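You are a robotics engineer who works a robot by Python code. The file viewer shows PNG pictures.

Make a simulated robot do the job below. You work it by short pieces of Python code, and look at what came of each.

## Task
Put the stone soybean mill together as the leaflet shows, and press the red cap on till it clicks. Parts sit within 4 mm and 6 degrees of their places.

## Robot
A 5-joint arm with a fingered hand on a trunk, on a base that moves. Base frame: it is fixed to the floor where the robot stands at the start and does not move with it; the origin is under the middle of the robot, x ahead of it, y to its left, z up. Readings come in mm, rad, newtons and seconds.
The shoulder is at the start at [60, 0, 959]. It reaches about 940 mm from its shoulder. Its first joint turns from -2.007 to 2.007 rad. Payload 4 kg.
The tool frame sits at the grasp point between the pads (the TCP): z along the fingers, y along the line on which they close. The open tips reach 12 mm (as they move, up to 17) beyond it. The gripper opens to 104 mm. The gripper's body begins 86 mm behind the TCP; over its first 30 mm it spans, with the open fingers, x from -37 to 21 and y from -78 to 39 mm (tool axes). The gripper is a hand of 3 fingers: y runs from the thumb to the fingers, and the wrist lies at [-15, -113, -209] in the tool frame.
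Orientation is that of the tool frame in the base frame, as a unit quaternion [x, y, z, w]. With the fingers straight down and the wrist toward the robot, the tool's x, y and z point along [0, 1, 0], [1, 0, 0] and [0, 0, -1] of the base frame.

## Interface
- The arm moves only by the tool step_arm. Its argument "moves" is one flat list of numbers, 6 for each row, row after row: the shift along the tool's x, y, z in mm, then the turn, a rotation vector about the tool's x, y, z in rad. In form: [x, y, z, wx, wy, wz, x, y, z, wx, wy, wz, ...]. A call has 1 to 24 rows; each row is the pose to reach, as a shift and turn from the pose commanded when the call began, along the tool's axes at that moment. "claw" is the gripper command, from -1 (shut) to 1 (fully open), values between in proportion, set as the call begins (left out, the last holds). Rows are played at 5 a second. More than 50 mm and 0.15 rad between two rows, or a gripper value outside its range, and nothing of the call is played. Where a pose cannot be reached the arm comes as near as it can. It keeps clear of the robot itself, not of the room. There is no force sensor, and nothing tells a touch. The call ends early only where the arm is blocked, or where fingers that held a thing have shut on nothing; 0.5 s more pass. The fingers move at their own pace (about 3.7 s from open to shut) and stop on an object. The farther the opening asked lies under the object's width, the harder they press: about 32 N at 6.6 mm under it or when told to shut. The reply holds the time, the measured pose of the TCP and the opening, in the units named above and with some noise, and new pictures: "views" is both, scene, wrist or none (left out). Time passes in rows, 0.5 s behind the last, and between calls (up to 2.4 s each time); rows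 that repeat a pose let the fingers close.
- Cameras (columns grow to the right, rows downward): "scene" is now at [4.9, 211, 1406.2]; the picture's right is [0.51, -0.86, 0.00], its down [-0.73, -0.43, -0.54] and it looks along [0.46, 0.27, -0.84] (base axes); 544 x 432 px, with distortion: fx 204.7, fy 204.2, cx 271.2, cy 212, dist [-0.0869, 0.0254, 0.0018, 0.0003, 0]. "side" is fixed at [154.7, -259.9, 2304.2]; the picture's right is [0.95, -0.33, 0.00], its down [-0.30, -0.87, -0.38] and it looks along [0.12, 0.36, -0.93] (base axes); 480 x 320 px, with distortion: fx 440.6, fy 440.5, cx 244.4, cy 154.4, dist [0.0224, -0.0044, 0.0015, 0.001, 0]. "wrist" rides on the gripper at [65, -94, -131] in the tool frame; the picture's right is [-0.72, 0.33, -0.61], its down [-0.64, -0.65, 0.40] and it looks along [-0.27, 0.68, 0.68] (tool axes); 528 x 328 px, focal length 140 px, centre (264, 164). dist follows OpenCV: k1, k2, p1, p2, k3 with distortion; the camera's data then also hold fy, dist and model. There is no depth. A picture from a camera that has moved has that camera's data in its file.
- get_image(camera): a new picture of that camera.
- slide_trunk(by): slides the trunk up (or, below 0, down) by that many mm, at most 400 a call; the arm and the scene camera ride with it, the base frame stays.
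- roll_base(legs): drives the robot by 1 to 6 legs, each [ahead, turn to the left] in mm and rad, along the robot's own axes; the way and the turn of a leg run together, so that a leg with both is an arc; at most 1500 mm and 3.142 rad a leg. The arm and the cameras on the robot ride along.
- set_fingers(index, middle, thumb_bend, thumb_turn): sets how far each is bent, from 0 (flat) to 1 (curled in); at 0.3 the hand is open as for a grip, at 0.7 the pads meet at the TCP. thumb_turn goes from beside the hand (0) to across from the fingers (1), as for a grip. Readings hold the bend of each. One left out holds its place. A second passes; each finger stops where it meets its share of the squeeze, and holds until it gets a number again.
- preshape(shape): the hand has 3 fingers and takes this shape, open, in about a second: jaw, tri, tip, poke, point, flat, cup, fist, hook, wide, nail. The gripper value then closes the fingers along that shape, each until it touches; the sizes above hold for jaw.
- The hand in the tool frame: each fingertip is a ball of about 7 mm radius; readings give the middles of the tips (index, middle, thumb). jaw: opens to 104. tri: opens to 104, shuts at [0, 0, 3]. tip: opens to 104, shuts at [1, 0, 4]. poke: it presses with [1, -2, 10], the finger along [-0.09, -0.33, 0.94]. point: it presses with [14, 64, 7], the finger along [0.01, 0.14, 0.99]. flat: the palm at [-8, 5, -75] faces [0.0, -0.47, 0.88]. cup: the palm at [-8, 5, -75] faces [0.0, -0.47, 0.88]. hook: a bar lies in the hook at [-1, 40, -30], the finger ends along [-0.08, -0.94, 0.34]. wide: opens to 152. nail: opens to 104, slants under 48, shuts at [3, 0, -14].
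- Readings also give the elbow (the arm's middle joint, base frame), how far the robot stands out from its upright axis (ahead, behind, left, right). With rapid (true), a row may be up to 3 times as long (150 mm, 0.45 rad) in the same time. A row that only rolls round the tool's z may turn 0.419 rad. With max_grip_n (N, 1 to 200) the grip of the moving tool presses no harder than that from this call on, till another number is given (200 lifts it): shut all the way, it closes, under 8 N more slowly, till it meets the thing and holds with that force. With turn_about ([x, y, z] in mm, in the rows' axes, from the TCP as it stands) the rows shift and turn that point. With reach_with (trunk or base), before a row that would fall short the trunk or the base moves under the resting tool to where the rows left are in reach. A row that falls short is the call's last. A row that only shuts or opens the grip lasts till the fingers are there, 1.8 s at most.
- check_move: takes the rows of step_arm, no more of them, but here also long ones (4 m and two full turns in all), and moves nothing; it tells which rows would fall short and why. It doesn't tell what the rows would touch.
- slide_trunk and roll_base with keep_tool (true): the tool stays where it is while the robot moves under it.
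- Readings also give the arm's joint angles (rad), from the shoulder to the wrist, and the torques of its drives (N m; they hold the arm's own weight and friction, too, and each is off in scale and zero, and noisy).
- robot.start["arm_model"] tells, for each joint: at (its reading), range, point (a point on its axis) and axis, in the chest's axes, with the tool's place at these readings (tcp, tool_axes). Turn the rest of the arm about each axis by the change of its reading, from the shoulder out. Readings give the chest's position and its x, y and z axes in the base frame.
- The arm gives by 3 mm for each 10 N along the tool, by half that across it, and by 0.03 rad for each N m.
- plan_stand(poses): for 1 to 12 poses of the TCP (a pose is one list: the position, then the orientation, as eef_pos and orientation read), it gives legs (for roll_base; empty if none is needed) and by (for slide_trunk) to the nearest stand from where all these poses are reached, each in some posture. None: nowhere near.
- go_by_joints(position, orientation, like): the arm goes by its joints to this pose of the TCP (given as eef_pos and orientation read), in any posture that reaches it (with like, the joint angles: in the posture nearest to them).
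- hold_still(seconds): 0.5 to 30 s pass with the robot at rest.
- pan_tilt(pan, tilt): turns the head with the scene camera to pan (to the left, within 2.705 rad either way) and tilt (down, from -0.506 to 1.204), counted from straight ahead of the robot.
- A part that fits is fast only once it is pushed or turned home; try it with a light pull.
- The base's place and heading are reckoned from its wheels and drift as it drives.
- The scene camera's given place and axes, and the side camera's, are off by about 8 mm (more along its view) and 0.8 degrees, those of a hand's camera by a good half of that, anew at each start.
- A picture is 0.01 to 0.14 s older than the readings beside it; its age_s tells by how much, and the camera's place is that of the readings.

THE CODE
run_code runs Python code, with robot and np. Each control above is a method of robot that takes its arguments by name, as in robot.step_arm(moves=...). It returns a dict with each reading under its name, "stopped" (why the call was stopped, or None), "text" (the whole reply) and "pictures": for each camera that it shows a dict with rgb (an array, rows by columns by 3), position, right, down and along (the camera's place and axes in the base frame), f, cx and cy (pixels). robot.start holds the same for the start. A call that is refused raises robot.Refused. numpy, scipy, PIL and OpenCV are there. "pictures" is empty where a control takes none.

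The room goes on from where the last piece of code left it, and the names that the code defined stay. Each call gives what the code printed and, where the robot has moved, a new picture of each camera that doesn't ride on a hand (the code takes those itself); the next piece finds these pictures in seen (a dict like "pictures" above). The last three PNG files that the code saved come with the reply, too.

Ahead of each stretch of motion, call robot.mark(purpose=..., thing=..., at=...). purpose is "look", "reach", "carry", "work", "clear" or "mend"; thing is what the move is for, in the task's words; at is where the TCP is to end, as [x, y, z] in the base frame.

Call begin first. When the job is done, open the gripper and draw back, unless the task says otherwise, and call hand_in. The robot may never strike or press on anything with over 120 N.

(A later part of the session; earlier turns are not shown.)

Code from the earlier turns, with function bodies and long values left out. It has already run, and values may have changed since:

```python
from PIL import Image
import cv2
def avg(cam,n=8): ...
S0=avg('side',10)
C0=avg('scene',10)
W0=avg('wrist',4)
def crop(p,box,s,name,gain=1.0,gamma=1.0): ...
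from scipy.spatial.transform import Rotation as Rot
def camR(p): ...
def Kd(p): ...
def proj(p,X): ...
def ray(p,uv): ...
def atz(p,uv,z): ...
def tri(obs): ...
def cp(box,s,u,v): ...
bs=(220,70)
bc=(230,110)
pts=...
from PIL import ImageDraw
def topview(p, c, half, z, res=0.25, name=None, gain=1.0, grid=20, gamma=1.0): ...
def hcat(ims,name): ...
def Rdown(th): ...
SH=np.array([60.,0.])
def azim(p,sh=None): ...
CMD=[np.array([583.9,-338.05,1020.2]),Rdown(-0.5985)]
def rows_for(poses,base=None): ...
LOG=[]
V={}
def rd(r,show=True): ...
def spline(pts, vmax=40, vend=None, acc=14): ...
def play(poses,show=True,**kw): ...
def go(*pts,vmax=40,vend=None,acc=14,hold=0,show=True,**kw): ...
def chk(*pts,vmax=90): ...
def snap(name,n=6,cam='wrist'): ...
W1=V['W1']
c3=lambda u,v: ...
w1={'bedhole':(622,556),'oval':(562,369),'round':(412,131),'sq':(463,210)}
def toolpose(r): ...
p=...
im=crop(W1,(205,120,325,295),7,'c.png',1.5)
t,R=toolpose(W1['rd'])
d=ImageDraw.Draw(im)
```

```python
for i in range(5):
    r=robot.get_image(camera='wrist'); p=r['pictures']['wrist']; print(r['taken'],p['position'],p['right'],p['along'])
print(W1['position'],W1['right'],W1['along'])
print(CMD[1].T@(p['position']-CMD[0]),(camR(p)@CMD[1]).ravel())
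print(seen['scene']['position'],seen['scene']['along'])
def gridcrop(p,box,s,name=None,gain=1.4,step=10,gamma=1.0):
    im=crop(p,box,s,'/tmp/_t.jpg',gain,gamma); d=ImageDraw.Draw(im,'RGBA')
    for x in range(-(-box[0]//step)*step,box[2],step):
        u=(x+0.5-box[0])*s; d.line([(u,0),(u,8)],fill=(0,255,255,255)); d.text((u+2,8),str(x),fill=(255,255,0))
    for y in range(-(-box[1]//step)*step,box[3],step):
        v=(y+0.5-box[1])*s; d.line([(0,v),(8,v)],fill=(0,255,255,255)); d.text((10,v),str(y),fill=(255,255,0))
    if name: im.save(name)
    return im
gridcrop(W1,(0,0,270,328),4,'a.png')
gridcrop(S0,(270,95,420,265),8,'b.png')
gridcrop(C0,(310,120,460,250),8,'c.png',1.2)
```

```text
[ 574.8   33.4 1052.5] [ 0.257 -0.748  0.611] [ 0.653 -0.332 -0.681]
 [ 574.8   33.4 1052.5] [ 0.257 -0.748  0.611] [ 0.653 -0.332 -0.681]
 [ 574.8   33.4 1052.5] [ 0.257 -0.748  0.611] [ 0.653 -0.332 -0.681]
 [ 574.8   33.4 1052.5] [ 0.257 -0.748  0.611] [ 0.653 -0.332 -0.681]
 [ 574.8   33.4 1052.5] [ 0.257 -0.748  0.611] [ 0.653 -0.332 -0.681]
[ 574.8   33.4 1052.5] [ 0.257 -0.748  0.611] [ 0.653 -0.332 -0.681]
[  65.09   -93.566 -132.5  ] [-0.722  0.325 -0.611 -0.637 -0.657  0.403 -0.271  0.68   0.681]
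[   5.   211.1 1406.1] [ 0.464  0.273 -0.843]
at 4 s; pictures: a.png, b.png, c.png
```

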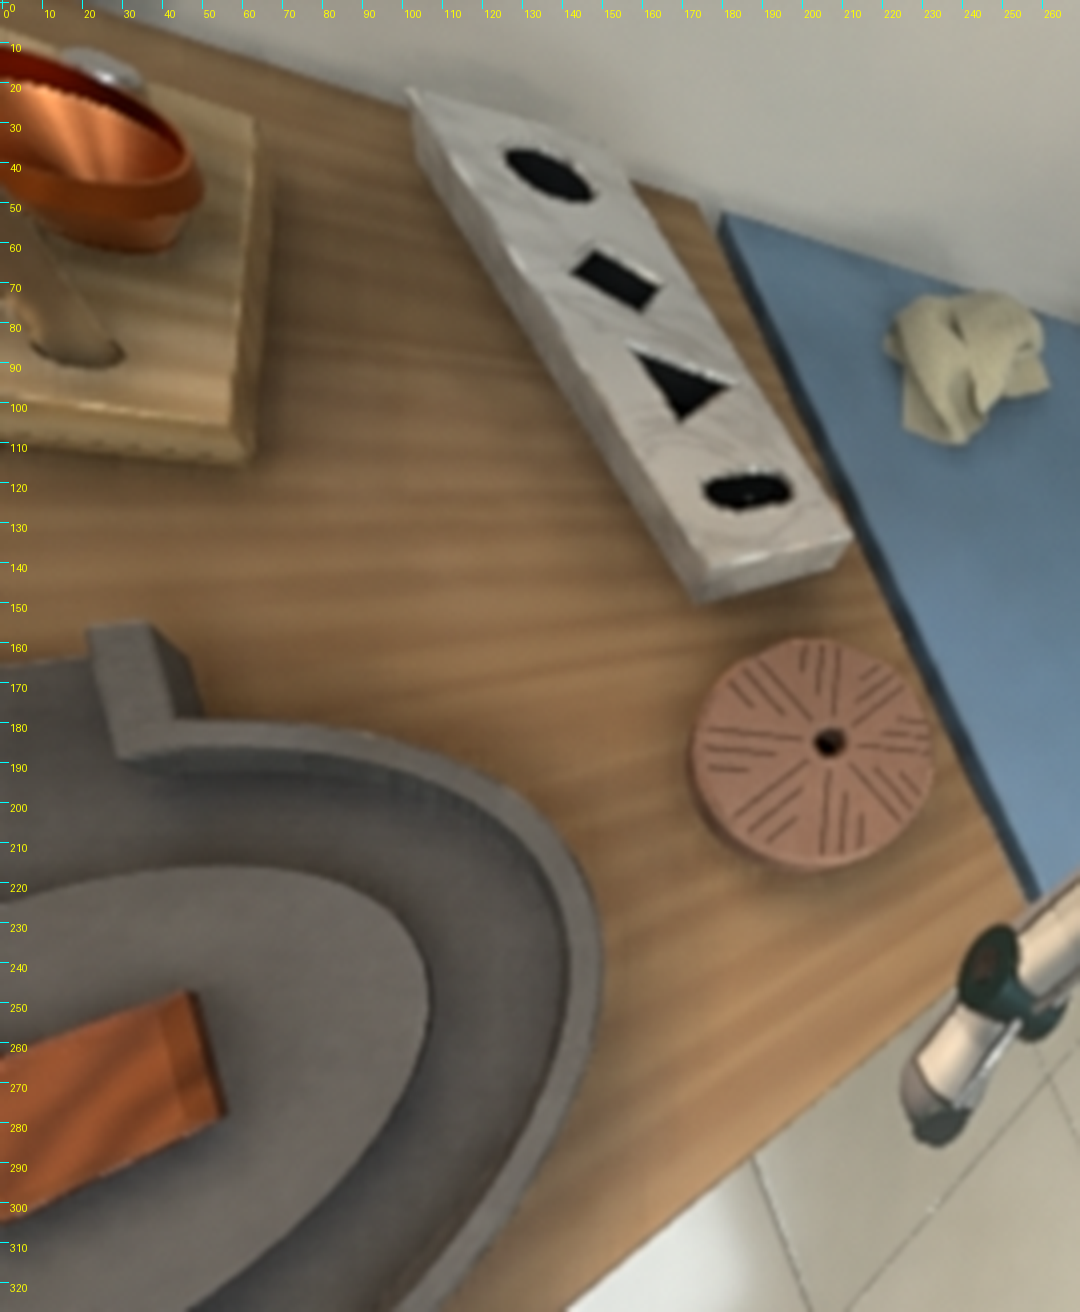

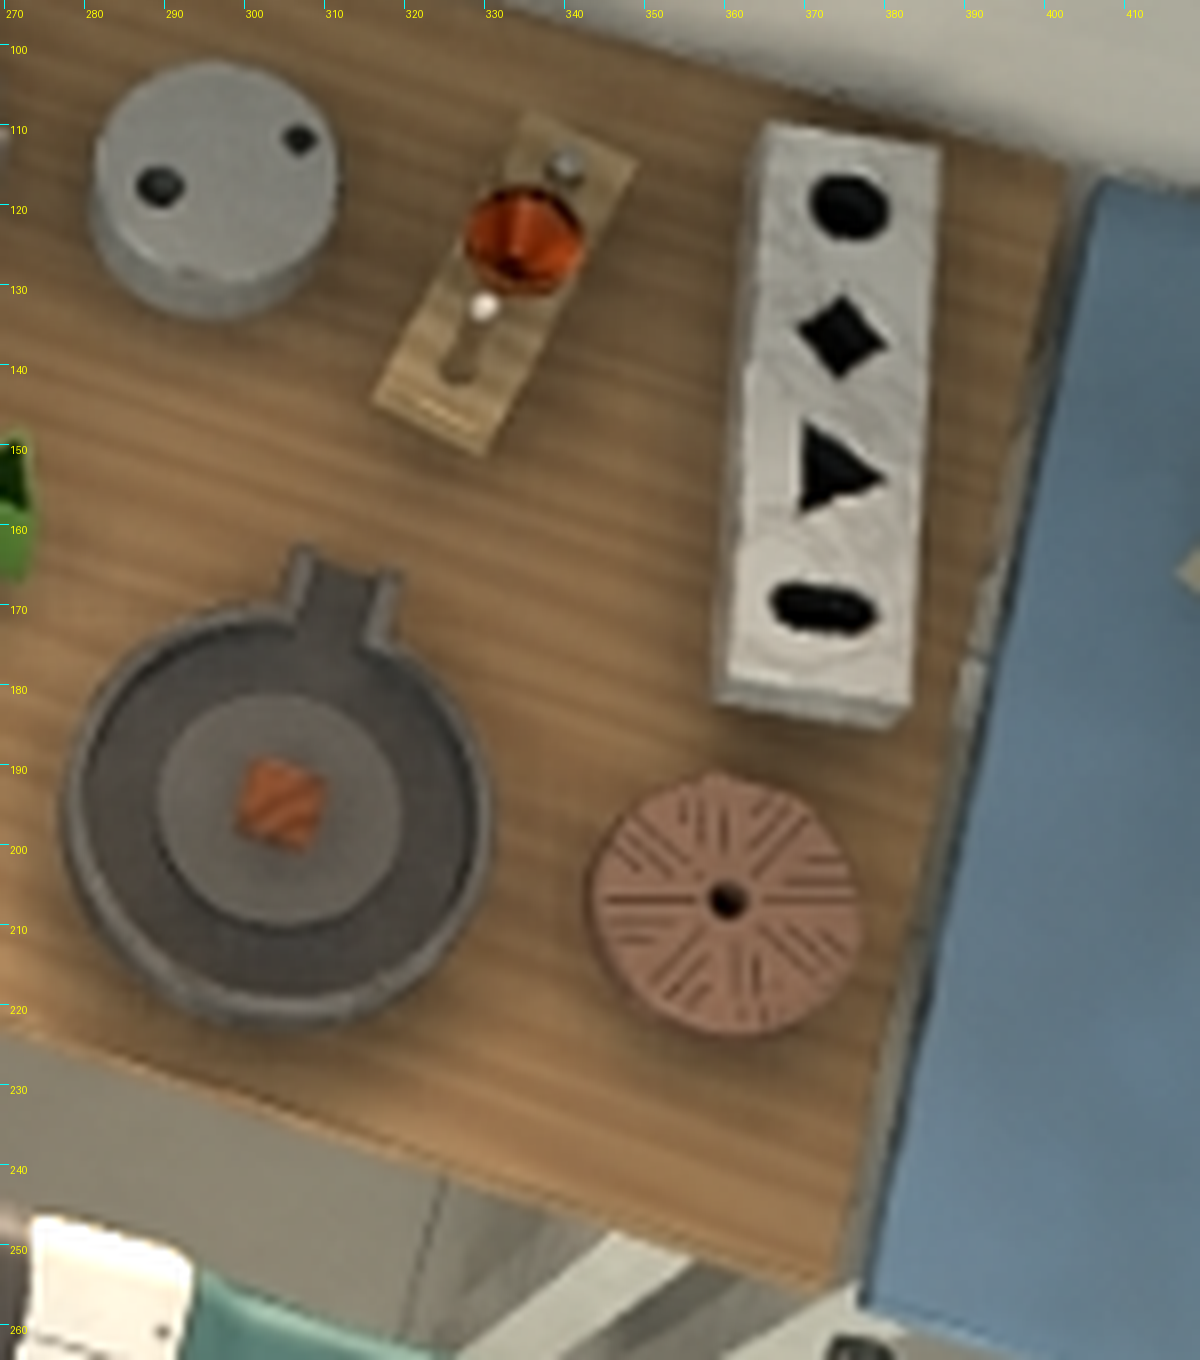

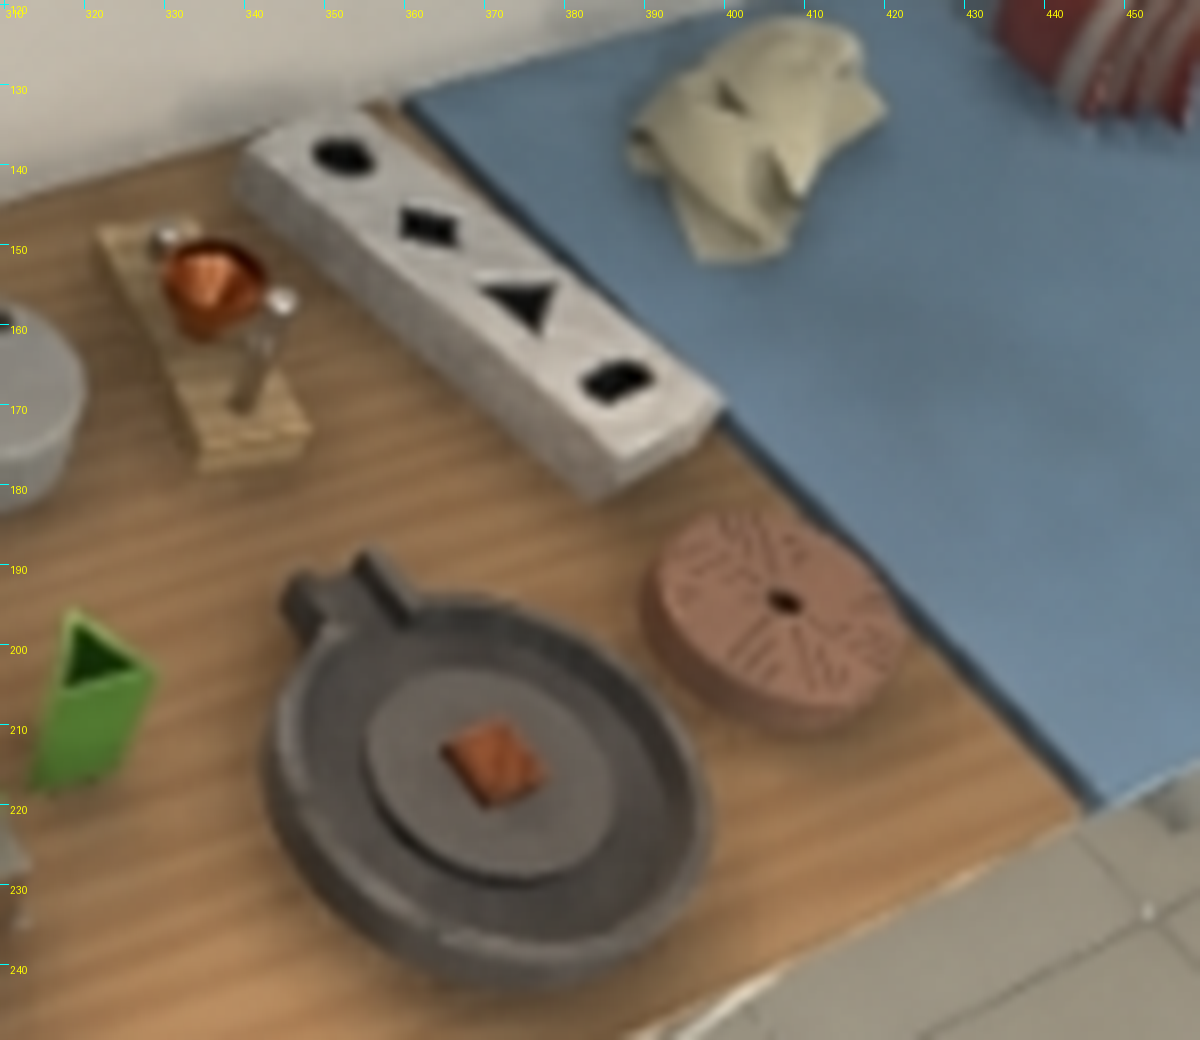

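```python
PAR={};PRI={};BLK={}
def par(n,v,s=None,m=None):
    PAR[n]=np.atleast_1d(np.array(v,float)).copy()
    s=1000. if s is None else s
    PRI[n]=(PAR[n].copy() if m is None else np.array(m,float),np.ones(len(PAR[n]))*np.array(s,float))
def orth(M): U,_,Vt=np.linalg.svd(M); return U@Vt
MC_t=np.array([65,-94,-131.]); MC_R=orth(np.array([[-0.72,0.327,-0.613],[-0.641,-0.654,0.403],[-0.27,0.683,0.679]]))
par('m_wrist',[0]*6,[3.5,3.5,4.5,.006,.006,.006]);par('m_scene',[0]*6,[6,6,10,.011,.011,.011]);par('m_side',[0]*6,[6,6,12,.011,.011,.011])
par('k_wrist',[0,-.25,-.25],[.005,.5,.5]);par('k_scene',[0,0,0],[.004,.5,.5]);par('k_side',[0,0,0],[.004,.5,.5])
STAND=['st0'];par('st0',[0,0,0],[.01,.01,1e-5]);STC={'st0':np.zeros(3)}
def rv(v): return cv2.Rodrigues(np.array(v,float))[0]
def addview(n):
    p=V[n];p.setdefault('stand',STAND[0])
    if p['cam']=='wrist':
        Rp=camR(p).T@MC_R; tp=p['position']-Rp@MC_t
        tr,Rr=toolpose(p['rd']); tc,Rc=p['cmd']
        w=0.34 if np.linalg.norm(tr-tc)<3 else 0
        p['t0']=w*tc+(1-w)/2*(tp+tr); p['R0']=orth(w*Rc+(1-w)/2*(Rp+Rr))
        par('v_'+n,[0]*6,[.7,.7,.7,.0025,.0025,.0025])
    elif p['cam']=='scene': par('v_'+n,[0]*6,[.3,.3,.3,.001,.001,.001])
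    else: par('v_'+n,[0]*6,[.01,.01,.01,1e-5,1e-5,1e-5]); p['stand']='st0'
def vdeps(n): p=V[n]; return ['m_'+p['cam'],'k_'+p['cam'],'v_'+n,p['stand']]
def standT(s):
    e=PAR[s];R=rv([0,0,e[2]]);c=STC[s];return c-R@c+np.array([e[0],e[1],0]),R
def vtool(n):
    p=V[n];e=PAR['v_'+n];ts,Rs=standT(p['stand'])
    return ts+Rs@(p['t0']+e[:3]),Rs@rv(e[3:])@p['R0']
def cam(n,frame='world'):
    p=V[n];m=PAR['m_'+p['cam']];k=PAR['k_'+p['cam']]
    if p['cam']=='wrist':
        t,R=vtool(n) if frame=='world' else (np.zeros(3),np.eye(3))
        pos=t+R@(MC_t+MC_R.T@m[:3]); M=rv(m[3:])@MC_R@R.T
    else:
        e=PAR['v_'+n];ts,Rs=standT(p['stand'])
        if 'M0' not in p: p['M0']=camR(p)
        M0=p['M0'];pos=ts+Rs@(p['position']+M0.T@m[:3]+e[:3]);M=rv(m[3:]+e[3:])@M0@Rs.T
    q={'position':pos,'right':M[0],'down':M[1],'along':M[2],'M':M,'f':p['f']*(1+k[0]),'fy':p.get('fy',p['f'])*(1+k[0]),'cx':p['cx']+k[1],'cy':p['cy']+k[2],'rgb':p['rgb']}
    if 'dist' in p:q['dist']=p['dist']
    return q
def camR(p):
    if 'M' in p: return p['M']
    return orth(np.array([p['right'],p['down'],p['along']],float))
def obs(n,name,uv,s=0.5):
    uv=np.array(uv,float);OBS.setdefault(name,{})[n]=uv
    if 'L_'+name not in PAR: par('L_'+name,atz(cam(n),uv,780),3000)
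    BLK[('pt',n,name)]=(vdeps(n)+['L_'+name],lambda:(proj(cam(n),PAR['L_'+name])-uv)/s)
OBS={}
def solve(it=6,show=True,only=None):
    global COV,IDX
    names=[n for n in PAR if only is None or n in only];IDX={};o=0
    for n in names: IDX[n]=np.arange(o,o+len(PAR[n]));o+=len(PAR[n])
    for _ in range(it):
        H=np.zeros((o,o));g=np.zeros(o);tot=0;cnt=0
        for n in names:
            m,s=PRI[n];i=IDX[n];H[i,i]+=1/s**2;g[i]+=(PAR[n]-m)/s**2
        for key,(deps,f) in BLK.items():
            deps=[d for d in dict.fromkeys(deps) if d in IDX]
            if not deps: continue
            r0=np.ravel(f())
            if len(r0)==0: continue
            J=[];ii=[]
            for d in deps:
                for j in range(len(PAR[d])):
                    h=1e-5;PAR[d][j]+=h;J.append((np.ravel(f())-r0)/h);PAR[d][j]-=h;ii.append(IDX[d][j])
            J=np.array(J).T;w=1/np.maximum(1,np.abs(r0)/1.5)
            H[np.ix_(ii,ii)]+=J.T@(J*w[:,None]);g[ii]+=J.T@(w*r0);tot+=(w*r0**2).sum();cnt+=len(r0)
        dx=-np.linalg.solve(H,g)
        for n in names:PAR[n]+=dx[IDX[n]]
    COV=np.linalg.inv(H)
    if show:print('chi2/n',round(tot/max(cnt,1),2),cnt)
def pp(*ns):
    for n in ns: print(n,PAR[n],'+-',np.sqrt(np.diag(COV)[IDX[n]]) if n in IDX else '')
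for n in ('S0','C0','W0','W1'):addview(n)
fS=lambda u,v:cp((270,95),8,u,v);fC=lambda u,v:cp((310,120),8,u,v);fW=lambda u,v:cp((0,0),4,u,v)
T={'bedhole':((728,901),(785,602),(830,742)),'oval':((824,608),(618,381),(748,490)),'round':((849,206),(344,157),(550,174)),'sq':((842,337),(429,227),(617,280)),
'triA':((802,515),(541,336),(681,423)),'triB':((887,477),(558,281),(733,385)),'triC':((805,420),(478,289),(633,349)),
'blkA':((727,678),(624,457),(706,569)),'blkB':((911,706),(724,401),(853,535)),'blkC':((768,122),(243,150),(408,88)),
'rackA':((490,434),(309,428),(233,425)),'rackB':((638,162),(196,219),(254,118)),'blue':((1102,177),(408,96),(726,212)),
'spout':((402,574),(377,549),(149,622)),'bossE':((327,773),(505,718),(192,992)),'bossS':((309,851),(547,770),(226,1115))}
for k,(a,b,c) in T.items():
    obs('S0',k,fS(*a));obs('C0',k,fC(*b));obs('W1',k,fW(*c),0.8)
for k in ('runhop','runrod','rodtop','pintop','hopper'):
    a,b=pts[k];obs('S0',k,cp(bs,6,*a));obs('C0',k,cp(bc,6,*b))
obs('S0','tcor',fS(832,1290));obs('C0','tcor',fC(1085,816));obs('W0','tcor',cp((0,0),2,234,364),0.8)
obs('S0','bcor',fS(866,1306));obs('C0','bcor',fC(1107,805));obs('W0','bcor',cp((0,0),2,249,352),0.8)
obs('S0','sleevetop',cp((90,60),8,60,335));obs('C0','sleevetop',cp((105,215),12,90,762))
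for k,a,b in (('TL',(305,220),cp((75,135),6,68,600)),('TR',(672,216),cp((75,135),6,958,70)),('BL',(351,434),cp((75,135),6,548,1030)),('BR',(679,429),cp((75,135),6,1172,540))):
    obs('S0',k,cp((0,0),3,*a));obs('C0',k,b)
solve(10);pp(*[n for n in PAR if n[0] in 'mkL'])
for k,(d,f) in BLK.items():
    if np.abs(f()).max()>1.8:print(k,f())
```

```text
chi2/n 0.16 148
m_wrist [-0.388 -0.912 -2.831  0.001 -0.001 -0.003] +- [3.107 2.987 4.131 0.005 0.005 0.005]
m_scene [-0.772 -1.691 17.431  0.001  0.006 -0.001] +- [4.748 4.271 5.11  0.006 0.006 0.005]
m_side [ 1.436  1.483 -4.696  0.002 -0.006  0.006] +- [5.472 5.453 9.292 0.004 0.004 0.005]
k_wrist [ 0.    -0.392 -0.295] +- [0.005 0.484 0.479]
k_scene [0.002 0.144 0.038] +- [0.004 0.479 0.49 ]
k_side [-0.001 -0.08  -0.058] +- [0.004 0.496 0.497]
L_bedhole [700.736   0.053 765.649] +- [5.032 3.611 6.56 ]
L_oval [796.306 111.497 777.317] +- [5.886 3.95  6.544]
L_round [896.892 296.591 777.515] +- [6.547 4.936 6.324]
L_sq [864.294 234.793 776.195] +- [6.318 4.574 6.362]
L_triA [805.718 156.485 778.866] +- [5.903 4.109 6.418]
L_triB [850.978 158.966 781.169] +- [6.276 4.239 6.448]
L_triC [827.236 198.494 778.563] +- [6.028 4.322 6.334]
L_blkA [739.309  95.905 778.731] +- [5.376 3.746 6.513]
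L_blkB [815.494  56.234 775.321] +- [6.046 3.919 6.604]
L_blkC [880.3   352.597 774.291] +- [6.389 5.175 6.235]
L_rackA [692.768 245.576 758.29 ] +- [4.77  4.178 5.957]
L_rackB [815.593 356.513 763.01 ] +- [5.847 5.047 6.139]
L_blue [1044.356  285.226  735.041] +- [8.062 5.436 7.375]
L_spout [620.707 190.755 772.652] +- [4.163 3.712 5.681]
L_bossE [548.222 106.842 776.712] +- [3.697 3.264 5.551]
L_bossS [528.418  80.104 776.479] +- [3.601 3.184 5.502]
L_runhop [582.621 410.128 782.806] +- [5.26  4.914 7.35 ]
L_runrod [655.318 412.194 785.273] +- [5.633 5.027 7.239]
L_rodtop [687.35  281.61  834.927] +- [5.372 4.192 6.307]
L_pintop [776.981 362.634 775.187] +- [6.266 4.988 7.189]
L_hopper [733.877 323.405 798.269] +- [5.835 4.598 6.794]
L_tcor [ 680.507 -170.532  731.551] +- [5.01  3.822 6.825]
L_bcor [ 693.743 -180.326  731.099] +- [5.137 3.876 6.934]
L_sleevetop [-107.829  720.168  780.2  ] +- [ 7.598 22.131 30.019]
L_TL [-36.798 695.768 984.809] +- [ 5.121 12.198 12.821]
L_TR [ 368.872  555.052 1000.761] +- [4.617 5.865 6.784]
L_BL [-67.669 491.568 828.623] +- [ 23.1    76.377 153.582]
L_BR [321.685 409.371 738.052] +- [4.395 5.089 9.275]
('pt', 'S0', 'bossE') [0.328 2.022]
at 4 s; pictures: none, as the robot has not moved
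```

```python
robot.mark(purpose='reach',thing='bed stone (lower millstone)',at=[700,1,755])
r=go((700,1,810))
p=snap('W2');addview('W2'); gridcrop(p,(0,0,340,328),4,'a.png')
```

```text
t 5.3 stop None pos [701.8, 1.9, 808.5] err [ 1.8  0.9 -1.5] rot err(tool,deg) [-0.078  0.244  0.169] open 151.8
  q [0.021, 0.621, 0.0, 1.632, 0.0, 0.243, 0.005] tau [-0.7, -18.48, -0.1, -6.72, -0.05, -0.76, 0.07] tips [[6.5, 82.3, -14.3], [-10.6, 82.3, -13.5], [0.2, -82.9, -15.1]] chest [1.4, -0.2, 959.3]
at 5 s; pictures: scene, side, a.png
```

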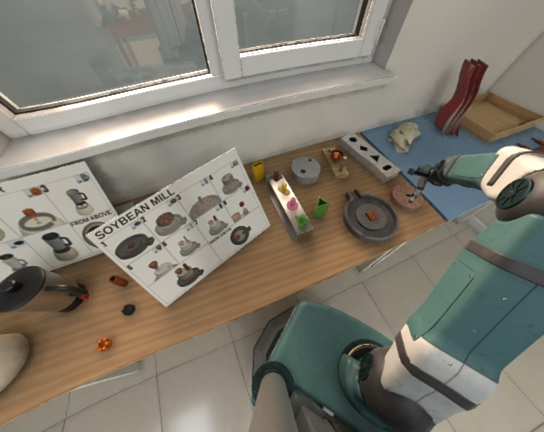

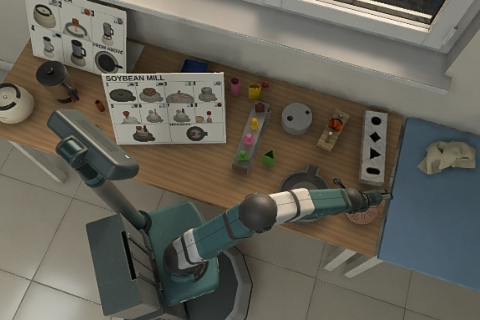

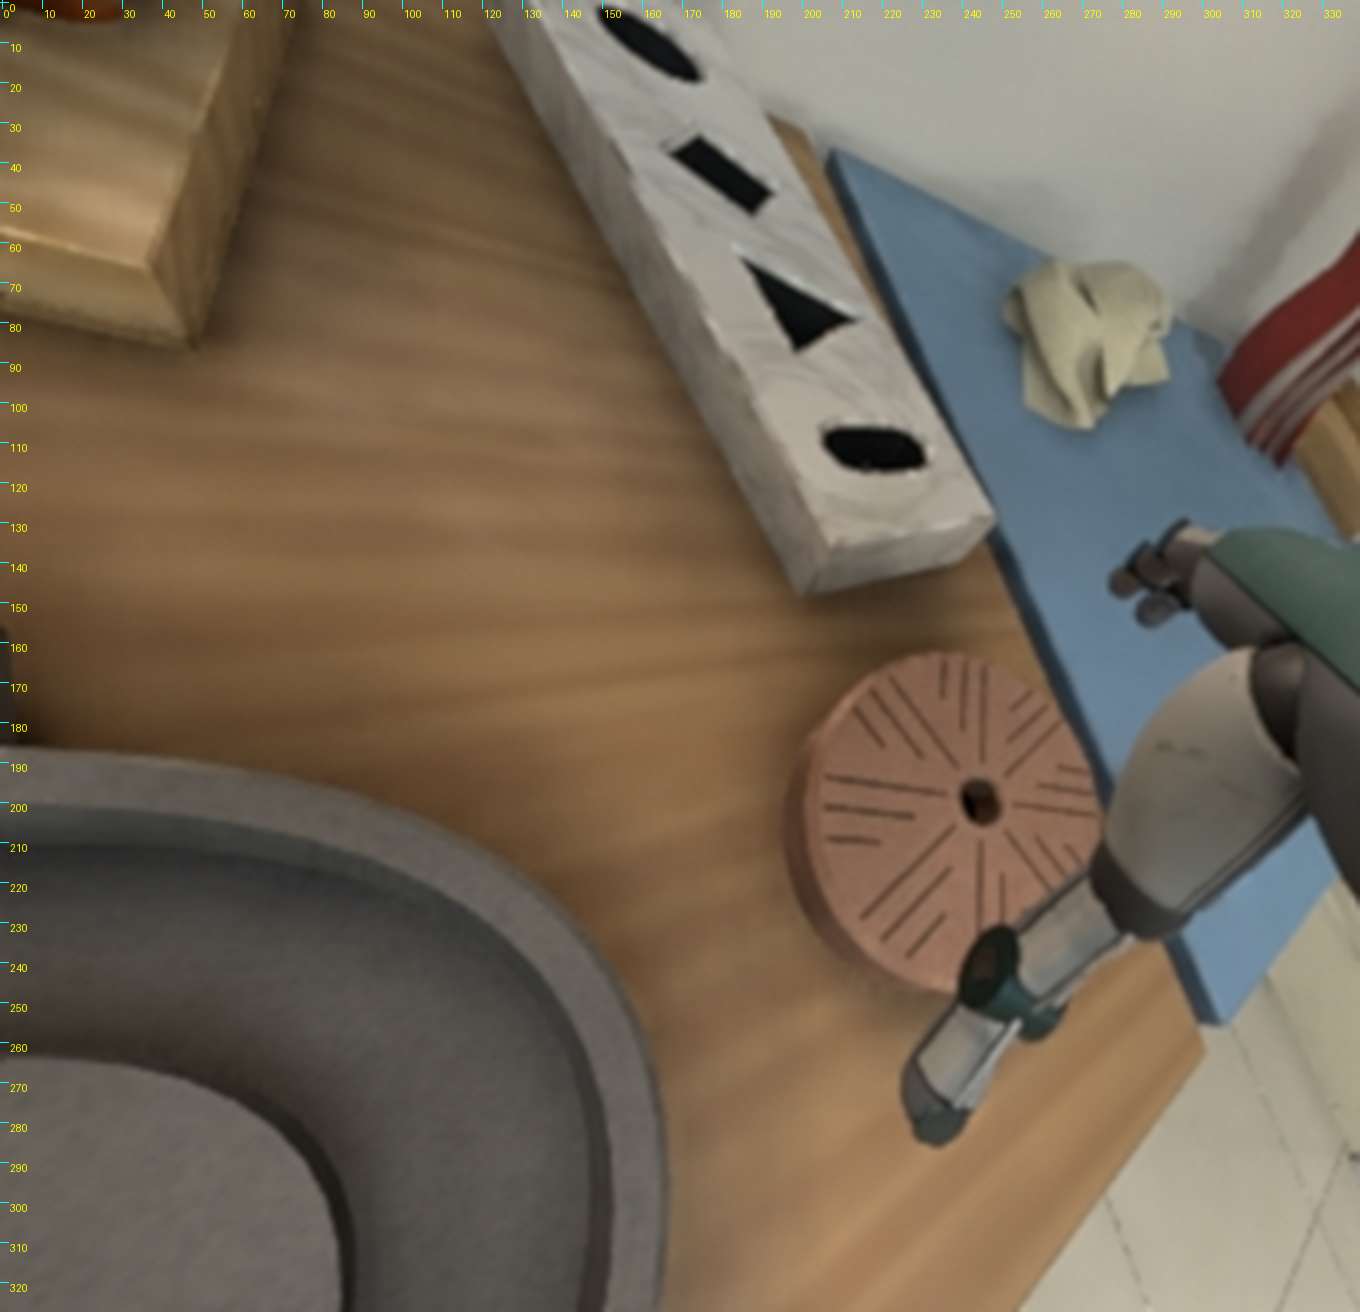

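```python
from scipy.ndimage import map_coordinates, gaussian_filter1d
for k,uv in {'bedhole':(980,801),'oval':(874,448),'sq':(720,174),'triA':(797,353),'triB':(862,318),'triC':(738,253),'blkA':(829,546),'blkB':(996,515),'rackA':(150,267),'blue':(836,148),'tcor':(1207,1050),'bcor':(1223,1025)}.items(): obs('W2',k,fW(*uv),0.8)
solve(5);pp('L_bedhole','L_tcor','m_wrist')
TR={}
def inpoly(uv,polys):
    m=np.zeros(len(uv),bool)
    for pl in polys:
        pl=np.array(pl,np.float32); m|=np.array([cv2.pointPolygonTest(pl,(float(a),float(b)),False)>=0 for a,b in uv])
    return m
def track(n,key,deps,fun,mode='edge',rng=2.0,s=0.4,thr=2.5,keep=None,frame='world',sign=0):
    # fun(campos)->(pts,tangents)
    c=cam(n,frame);X,Tn=fun(c['position']);uv=proj(c,X);tg=proj(c,X+0.1*Tn)-uv;tg/=np.linalg.norm(tg,axis=1)[:,None];nm=np.stack([-tg[:,1],tg[:,0]],1)
    H,W=c['rgb'].shape[:2];ok=(uv[:,0]>3)&(uv[:,0]<W-4)&(uv[:,1]>3)&(uv[:,1]<H-4)&((X-c['position'])@c['along']>10)
    ok&=~inpoly(uv,V[n].get('mask',[]))
    if keep is not None: ok&=keep(X,uv,c['position'])
    ss=np.arange(-rng-2,rng+2.01,0.1);Q=uv[:,None,:]+ss[None,:,None]*nm[:,None,:]
    if 'spl' not in V[n]:
        from scipy.ndimage import spline_filter
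        V[n]['spl']=[spline_filter(c['rgb'][...,k]) for k in range(3)]
    I=np.stack([map_coordinates(V[n]['spl'][k],[Q[...,1],Q[...,0]],order=3,mode='nearest',prefilter=False) for k in range(3)],-1)
    if mode=='edge':
        G=gaussian_filter1d(I,5,axis=1,order=1,mode='nearest')*10;sc=np.linalg.norm(G,axis=-1)/1.732
        if sign: sc=sc*(sign*G.sum(-1)>0)
    elif mode=='ridge':
        g=gaussian_filter1d(I.mean(-1),4,axis=1,mode='nearest');sc=(np.roll(g,15,1)+np.roll(g,-15,1))/2-g
    else:
        G=gaussian_filter1d(mode(I),5,axis=1,order=1,mode='nearest')*10;sc=np.abs(G) if not sign else sign*G
    sc=sc[:,20:-20];j=sc.argmax(1);ok&=(j>0)&(j<sc.shape[1]-1)&(sc.max(1)>thr)
    q=(uv+ss[20:-20][j][:,None]*nm)[ok];nm=nm[ok];TR[(n,key)]=(q,fun,frame)
    def f():
        c=cam(n,frame);return ((proj(c,fun(c['position'])[0][ok])-q)*nm).sum(1)/s
    BLK[('tr',n,key)]=(vdeps(n)+deps,f)
    return ok.sum()
def circ(g,N=48):
    a=np.arange(N)*2*np.pi/N;E=np.stack([np.cos(a),np.sin(a),0*a],1);Tn=np.stack([-np.sin(a),np.cos(a),0*a],1)
    def fun(cp_):
        t,R,z,r=g();return t+(E*r+[0,0,z])@R.T,Tn@R.T
    return fun
def segs(g,N=6):
    def fun(cp_):
        t,R,S=g();S=np.array(S,float);u=((np.arange(N)+0.5)/N)[None,:,None]
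        X=(S[:,:1]*(1-u)+S[:,1:]*u).reshape(-1,3);D=np.repeat(S[:,1]-S[:,0],N,0);D/=np.linalg.norm(D,axis=1)[:,None]
        return t+X@R.T,D@R.T
    return fun
def pose(n): e=PAR[n];return e[:3],rv([e[3],e[4],0])@rv([0,0,e[5]])
def overlay(n,box,s,name,gain=1.4,keys=None,extra=(),gamma=1.0):
    im=gridcrop(V[n],box,s,None,gain,10,gamma);d=ImageDraw.Draw(im)
    L=[v for (m,key),v in TR.items() if m==n and (keys is None or any(key.startswith(k) for k in keys))]+[([],e,'world') for e in extra]
    for q,fun,fr in L:
        c=cam(n,fr)
        for uv in proj(c,fun(c['position'])[0]):
            u,v=(uv+0.5-box[:2])*s;d.ellipse([u-1,v-1,u+1,v+1],fill=(0,255,255))
        for uv in q:
            u,v=(uv+0.5-box[:2])*s;d.ellipse([u-1,v-1,u+1,v+1],fill=(255,255,0))
    if name:im.save(name)
    return im
thumbW=[[(222,290),(222,262),(237,244),(239,230),(252,226),(270,212),(274,190),(290,168),(275,152),(275,135),(300,125),(528,100),(528,328),(330,240),(285,240),(268,252),(262,264),(245,285)]]
V['W1']['mask']=thumbW;V['W2']['mask']=thumbW
par('bed0',list(PAR['L_bedhole'])+[0,0,np.radians(-19)],[100,100,100,1e-4,1e-4,1]);par('bedg',[8.5,17,60,32,8.5],[3,3,5,8,3])
def grooves():
    S=[];d=PAR['bedg']
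    for k in range(8):
        R=rv([0,0,k*np.pi/4])
        for o,a,b in ((0,17,51),(d[0],28,50),(d[1],39,48)):S.append([R@[a,o,0],R@[b,o,0]])
    return S
def trackbed(n,g,deps,frame='world',rng=1.5):
    return track(n,'bedgr',deps+['bedg'],segs(lambda:(*g(),grooves()),3),'ridge',rng,0.3,3,frame=frame)
b=(PAR['L_bossE']+PAR['L_bossS'])/2+16.5*np.array([-.8,.6,0])
par('basin',[b[0],b[1],PAR['L_tcor'][2],0,0,np.radians(53)],[100,100,.001,1e-4,1e-4,1]);par('basg',[40,97,88,32,55],[10,8,8,10,8])
print(PAR['basin'])
for n in ('W1','W2'): print(trackbed(n,lambda:pose('bed0'),['bed0']))
solve(3)
rimo=circ(lambda:(*pose('basin'),PAR['basg'][0],PAR['basg'][1]),64);rimi=circ(lambda:(*pose('basin'),PAR['basg'][0],PAR['basg'][2]),64);ped=circ(lambda:(*pose('basin'),PAR['basg'][3],PAR['basg'][4]))
bt=circ(lambda:(*pose('bed0'),0,PAR['bedg'][2]));bb=circ(lambda:(*pose('bed0'),-PAR['bedg'][3],PAR['bedg'][2]))
pp('bed0','bedg')
ex=[rimo,rimi,ped,bt,bb]
overlay('W2',(0,140,300,328),5,'a.png',extra=ex);overlay('W1',(0,140,300,328),5,'b.png',extra=ex)
hcat([overlay('C0',(335,175,430,250),9,None,extra=ex),overlay('W0',(0,110,50,195),9,None,extra=ex)],'c.png')
```

```text
chi2/n 0.18 172
L_bedhole [699.709   1.394 766.886] +- [4.294 3.2   5.304]
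L_tcor [ 680.8   -168.905  732.337] +- [4.195 3.441 4.988]
m_wrist [-0.592 -1.016 -3.209  0.001  0.001 -0.005] +- [3.01  2.819 4.026 0.005 0.005 0.004]
[524.655 104.441 732.337   0.      0.      0.925]
72
62
chi2/n 0.14 306
bed0 [699.092   1.846 769.648   0.      0.     -0.333] +- [3.794 3.066 4.677 0.    0.    0.005]
bedg [ 8.869 17.744 60.    32.     8.5  ] +- [0.154 0.24  5.    8.    3.   ]
at 5 s; pictures: a.png, b.png, c.png
```

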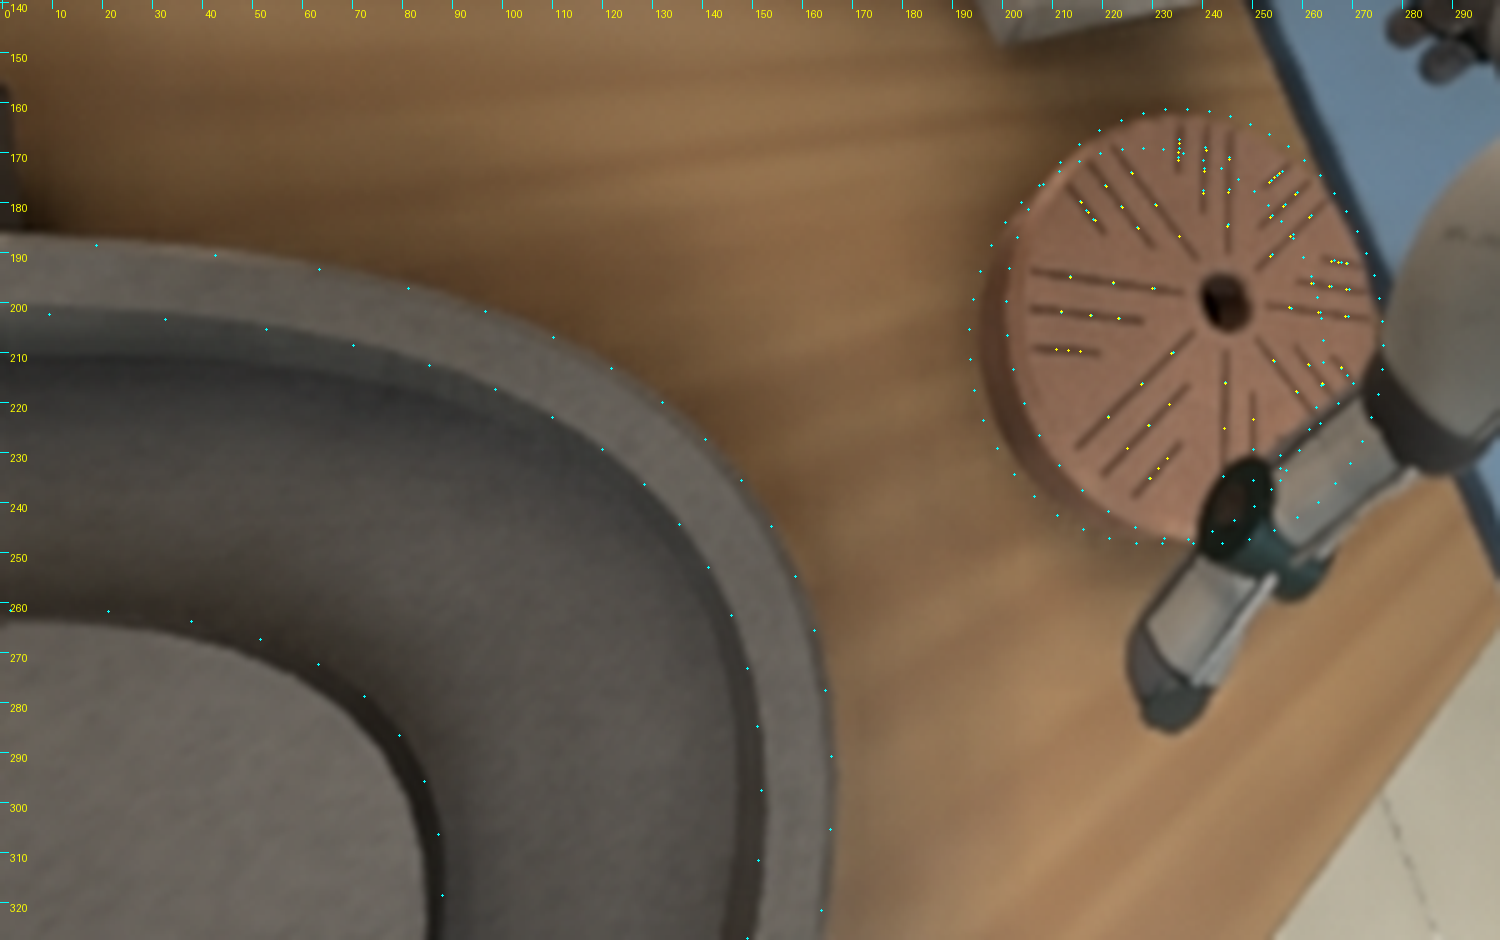

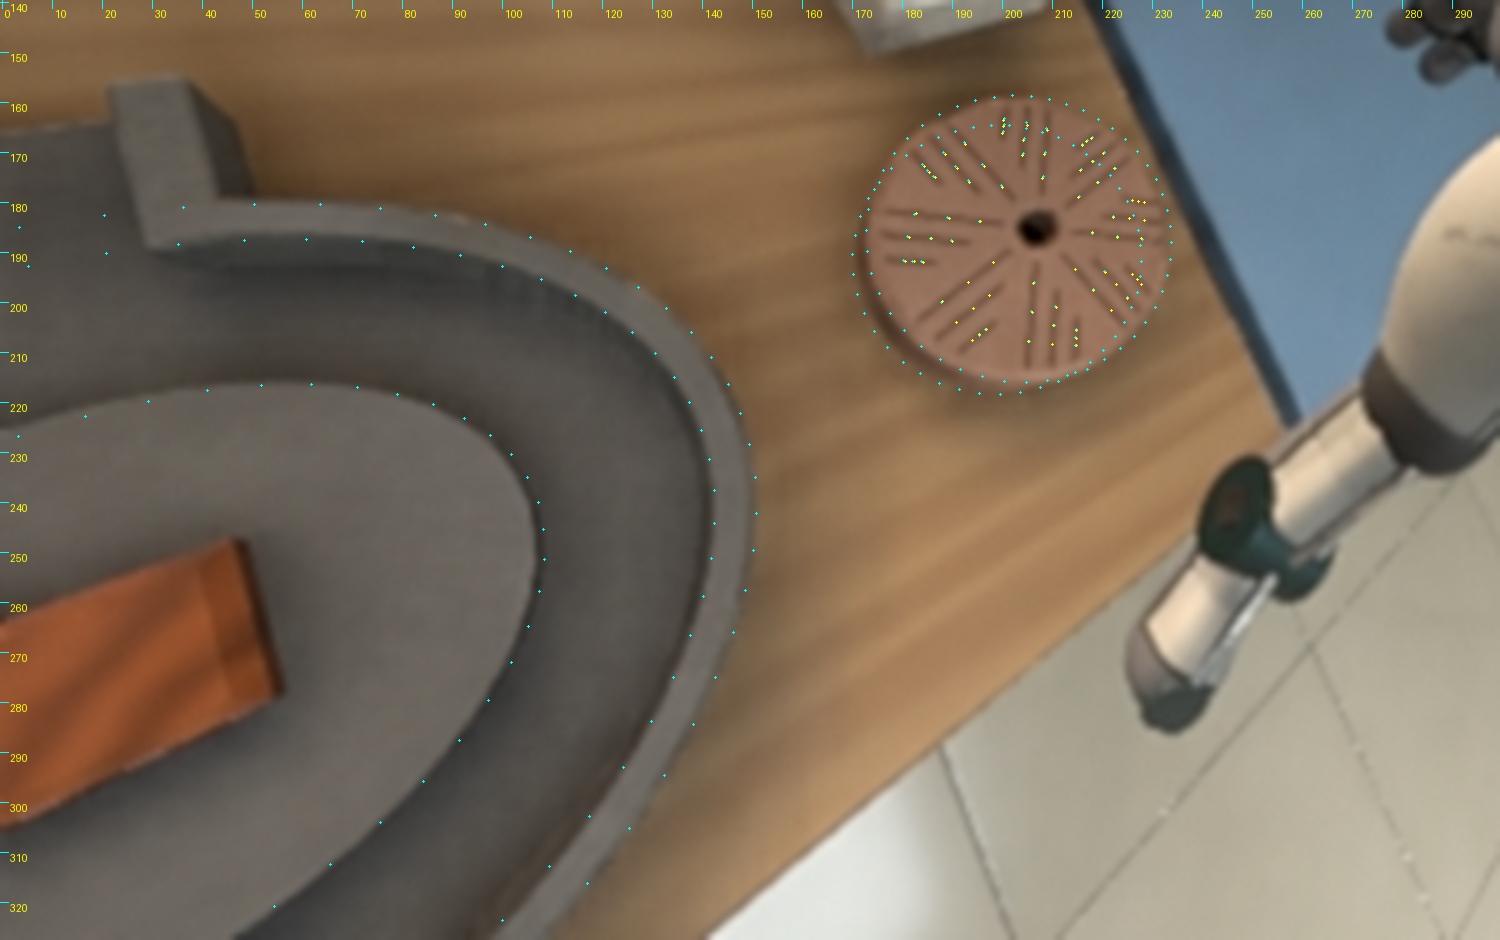

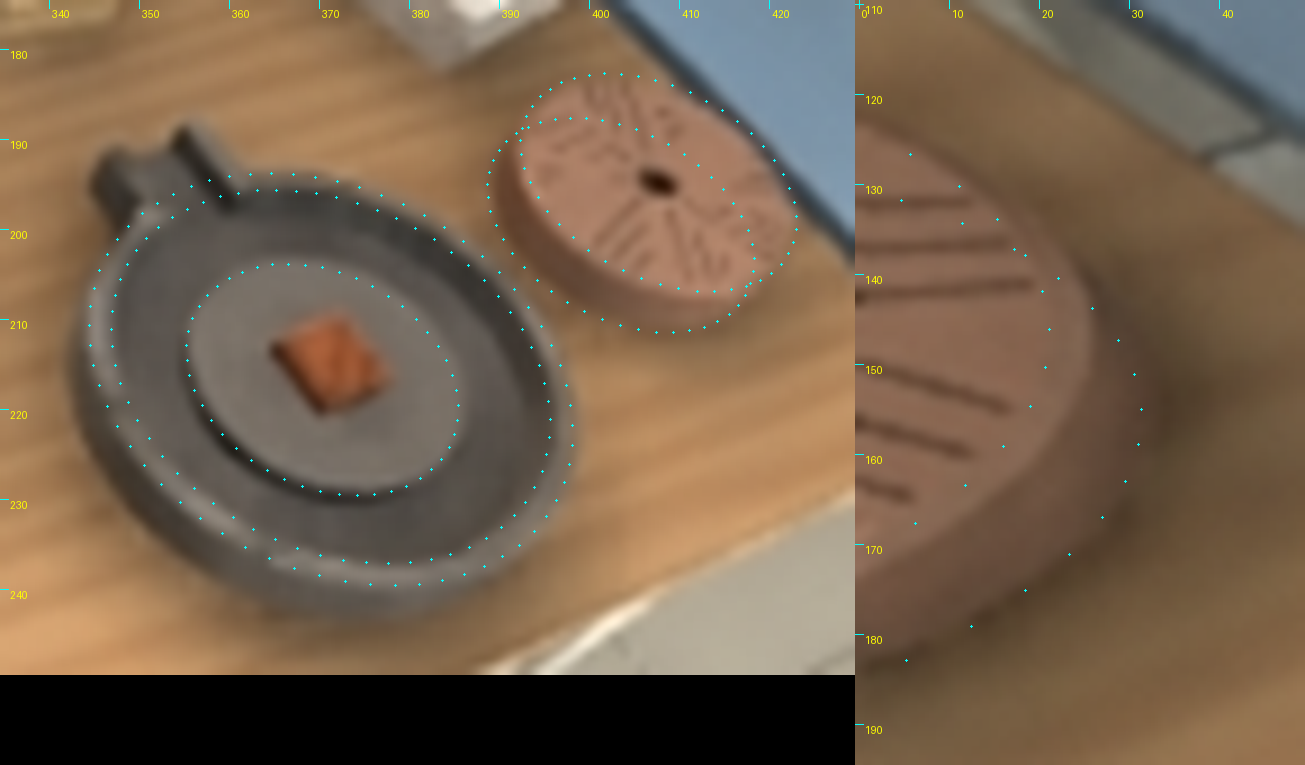

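```python
def nospout(X,uv,c):
    t,R=pose('basin');l=(X-t)@R;return ~((l[:,0]>0)&(np.abs(l[:,1])<32))
def facing(g,sg=1,m=0.2):
    def k(X,uv,c):
        t=g();a=X[:,:2]-t[:2];b=c[:2]-X[:,:2]
        return sg*(a*b).sum(1)/np.linalg.norm(a,axis=1)/np.linalg.norm(b,axis=1)>m
    return k
def trackbasin(n,rng=2.0,pedes=True):
    o=[track(n,'rimo',['basin','basg'],rimo,rng=rng,keep=nospout,s=0.5)]
    if V[n]['cam']=='wrist':o.append(track(n,'rimi',['basin','basg'],rimi,rng=rng,keep=nospout,s=0.5))
    if pedes:o.append(track(n,'ped',['basin','basg'],ped,rng=rng,s=0.4))
    return o
for it in range(2):
    for n in ('W1','W2'):print(trackbasin(n,3 if it==0 else 1.5))
    for n in ('S0','C0'):track(n,'ped',['basin','basg'],ped,rng=1,s=0.4);trackbed(n,lambda:pose('bed0'),['bed0'],rng=0.9)
    for n in ('W1','W2','S0','C0'):
        track(n,'bt',['bed0','bedg'],bt,rng=1.5,s=0.6);track(n,'bb',['bed0','bedg'],bb,rng=1.8,s=0.6,keep=facing(lambda:PAR['bed0'],1,0.5))
    track('W0','bt',['bed0','bedg'],bt,rng=5,s=0.6)
    if it: print(trackbed('W0',lambda:pose('bed0'),['bed0'],rng=1.8))
    solve(3)
pp('bed0','bedg','basin','basg','m_wrist','k_wrist','L_tcor','L_bossE','L_bossS','v_W0','v_W1','v_W2')
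c=cam('W1','tool')
for f,uv in zip(W1['rd']['fingertips'],[(532,180),(579,233),(203,1095)]): print(proj(c,f),cp((205,120),7,*uv))
topview(cam('W2'),PAR['bed0'],75,PAR['bed0'][2],0.15,'a.png',1.5)
topview(cam('W1'),PAR['basin'],40,PAR['L_bossE'][2],0.08,'b.png',1.5,10)
# leaflet rectified
def quad(c,uvs,W=1400,H=1000):
    n=np.array([(lambda v:v[:2]/v[2])(camR(c)@ray(c,uv)) for uv in uvs],np.float32)
    Hm=cv2.getPerspectiveTransform(np.float32([[0,0],[W,0],[W,H],[0,H]]),n)
    x,y=np.meshgrid(np.arange(W),np.arange(H));h=np.stack([x,y,np.ones_like(x)],-1)@Hm.T
    h=h/h[...,2:];uv=proj(c,h@camR(c)+c['position']).astype(np.float32)
    return cv2.remap(c['rgb'].astype(np.float32),uv[...,0],uv[...,1],cv2.INTER_LANCZOS4)
Lf=quad(cam('C0'),[OBS[k]['C0'] for k in ('TL','TR','BR','BL')]);Image.fromarray(np.clip(Lf*1.15,0,255).astype(np.uint8)).save('c.png')
```

```text
[np.int64(24), np.int64(25), np.int64(25)]
[np.int64(17), np.int64(16), np.int64(5)]
chi2/n 16.18 806
[np.int64(0), np.int64(3), np.int64(0)]
[np.int64(0), np.int64(0), np.int64(0)]
0
chi2/n 0.87 659
bed0 [697.082   1.64  766.927   0.     -0.     -0.336] +- [3.417 2.844 4.017 0.    0.    0.005]
bedg [ 9.045 17.987 59.678 27.165  8.5  ] +- [0.12  0.157 0.368 0.738 3.   ]
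basin [521.103 104.548 732.337  -0.     -0.      0.205] +- [3.098 2.614 0.001 0.    0.    0.652]
basg [41.461 97.    96.724 35.005 57.899] +- [9.839 8.    4.016 4.691 3.548]
m_wrist [-1.782  1.143 -3.703 -0.001  0.001 -0.006] +- [2.824 2.662 3.599 0.004 0.004 0.003]
k_wrist [-0.006 -0.405 -0.488] +- [0.004 0.388 0.383]
L_tcor [ 677.723 -167.214  732.638] +- [3.573 3.101 4.484]
L_bossE [545.62  107.371 778.756] +- [2.952 2.649 4.464]
L_bossS [525.99   80.898 778.419] +- [2.881 2.562 4.451]
v_W0 [ 0.092 -0.062  0.21   0.001 -0.001 -0.001] +- [0.677 0.675 0.687 0.002 0.002 0.002]
v_W1 [-0.209 -0.163  0.141 -0.001  0.001 -0.   ] +- [0.539 0.52  0.608 0.002 0.002 0.002]
v_W2 [-0.026  0.229 -0.351  0.    -0.001  0.   ] +- [0.569 0.563 0.614 0.002 0.002 0.002]
[282.513 143.303] (280.5, 145.21428571428572)
[289.448 150.712] (287.2142857142857, 152.78571428571428)
[239.671 267.13 ] (233.5, 275.92857142857144)
at 5 s; pictures: a.png, b.png, c.png
```

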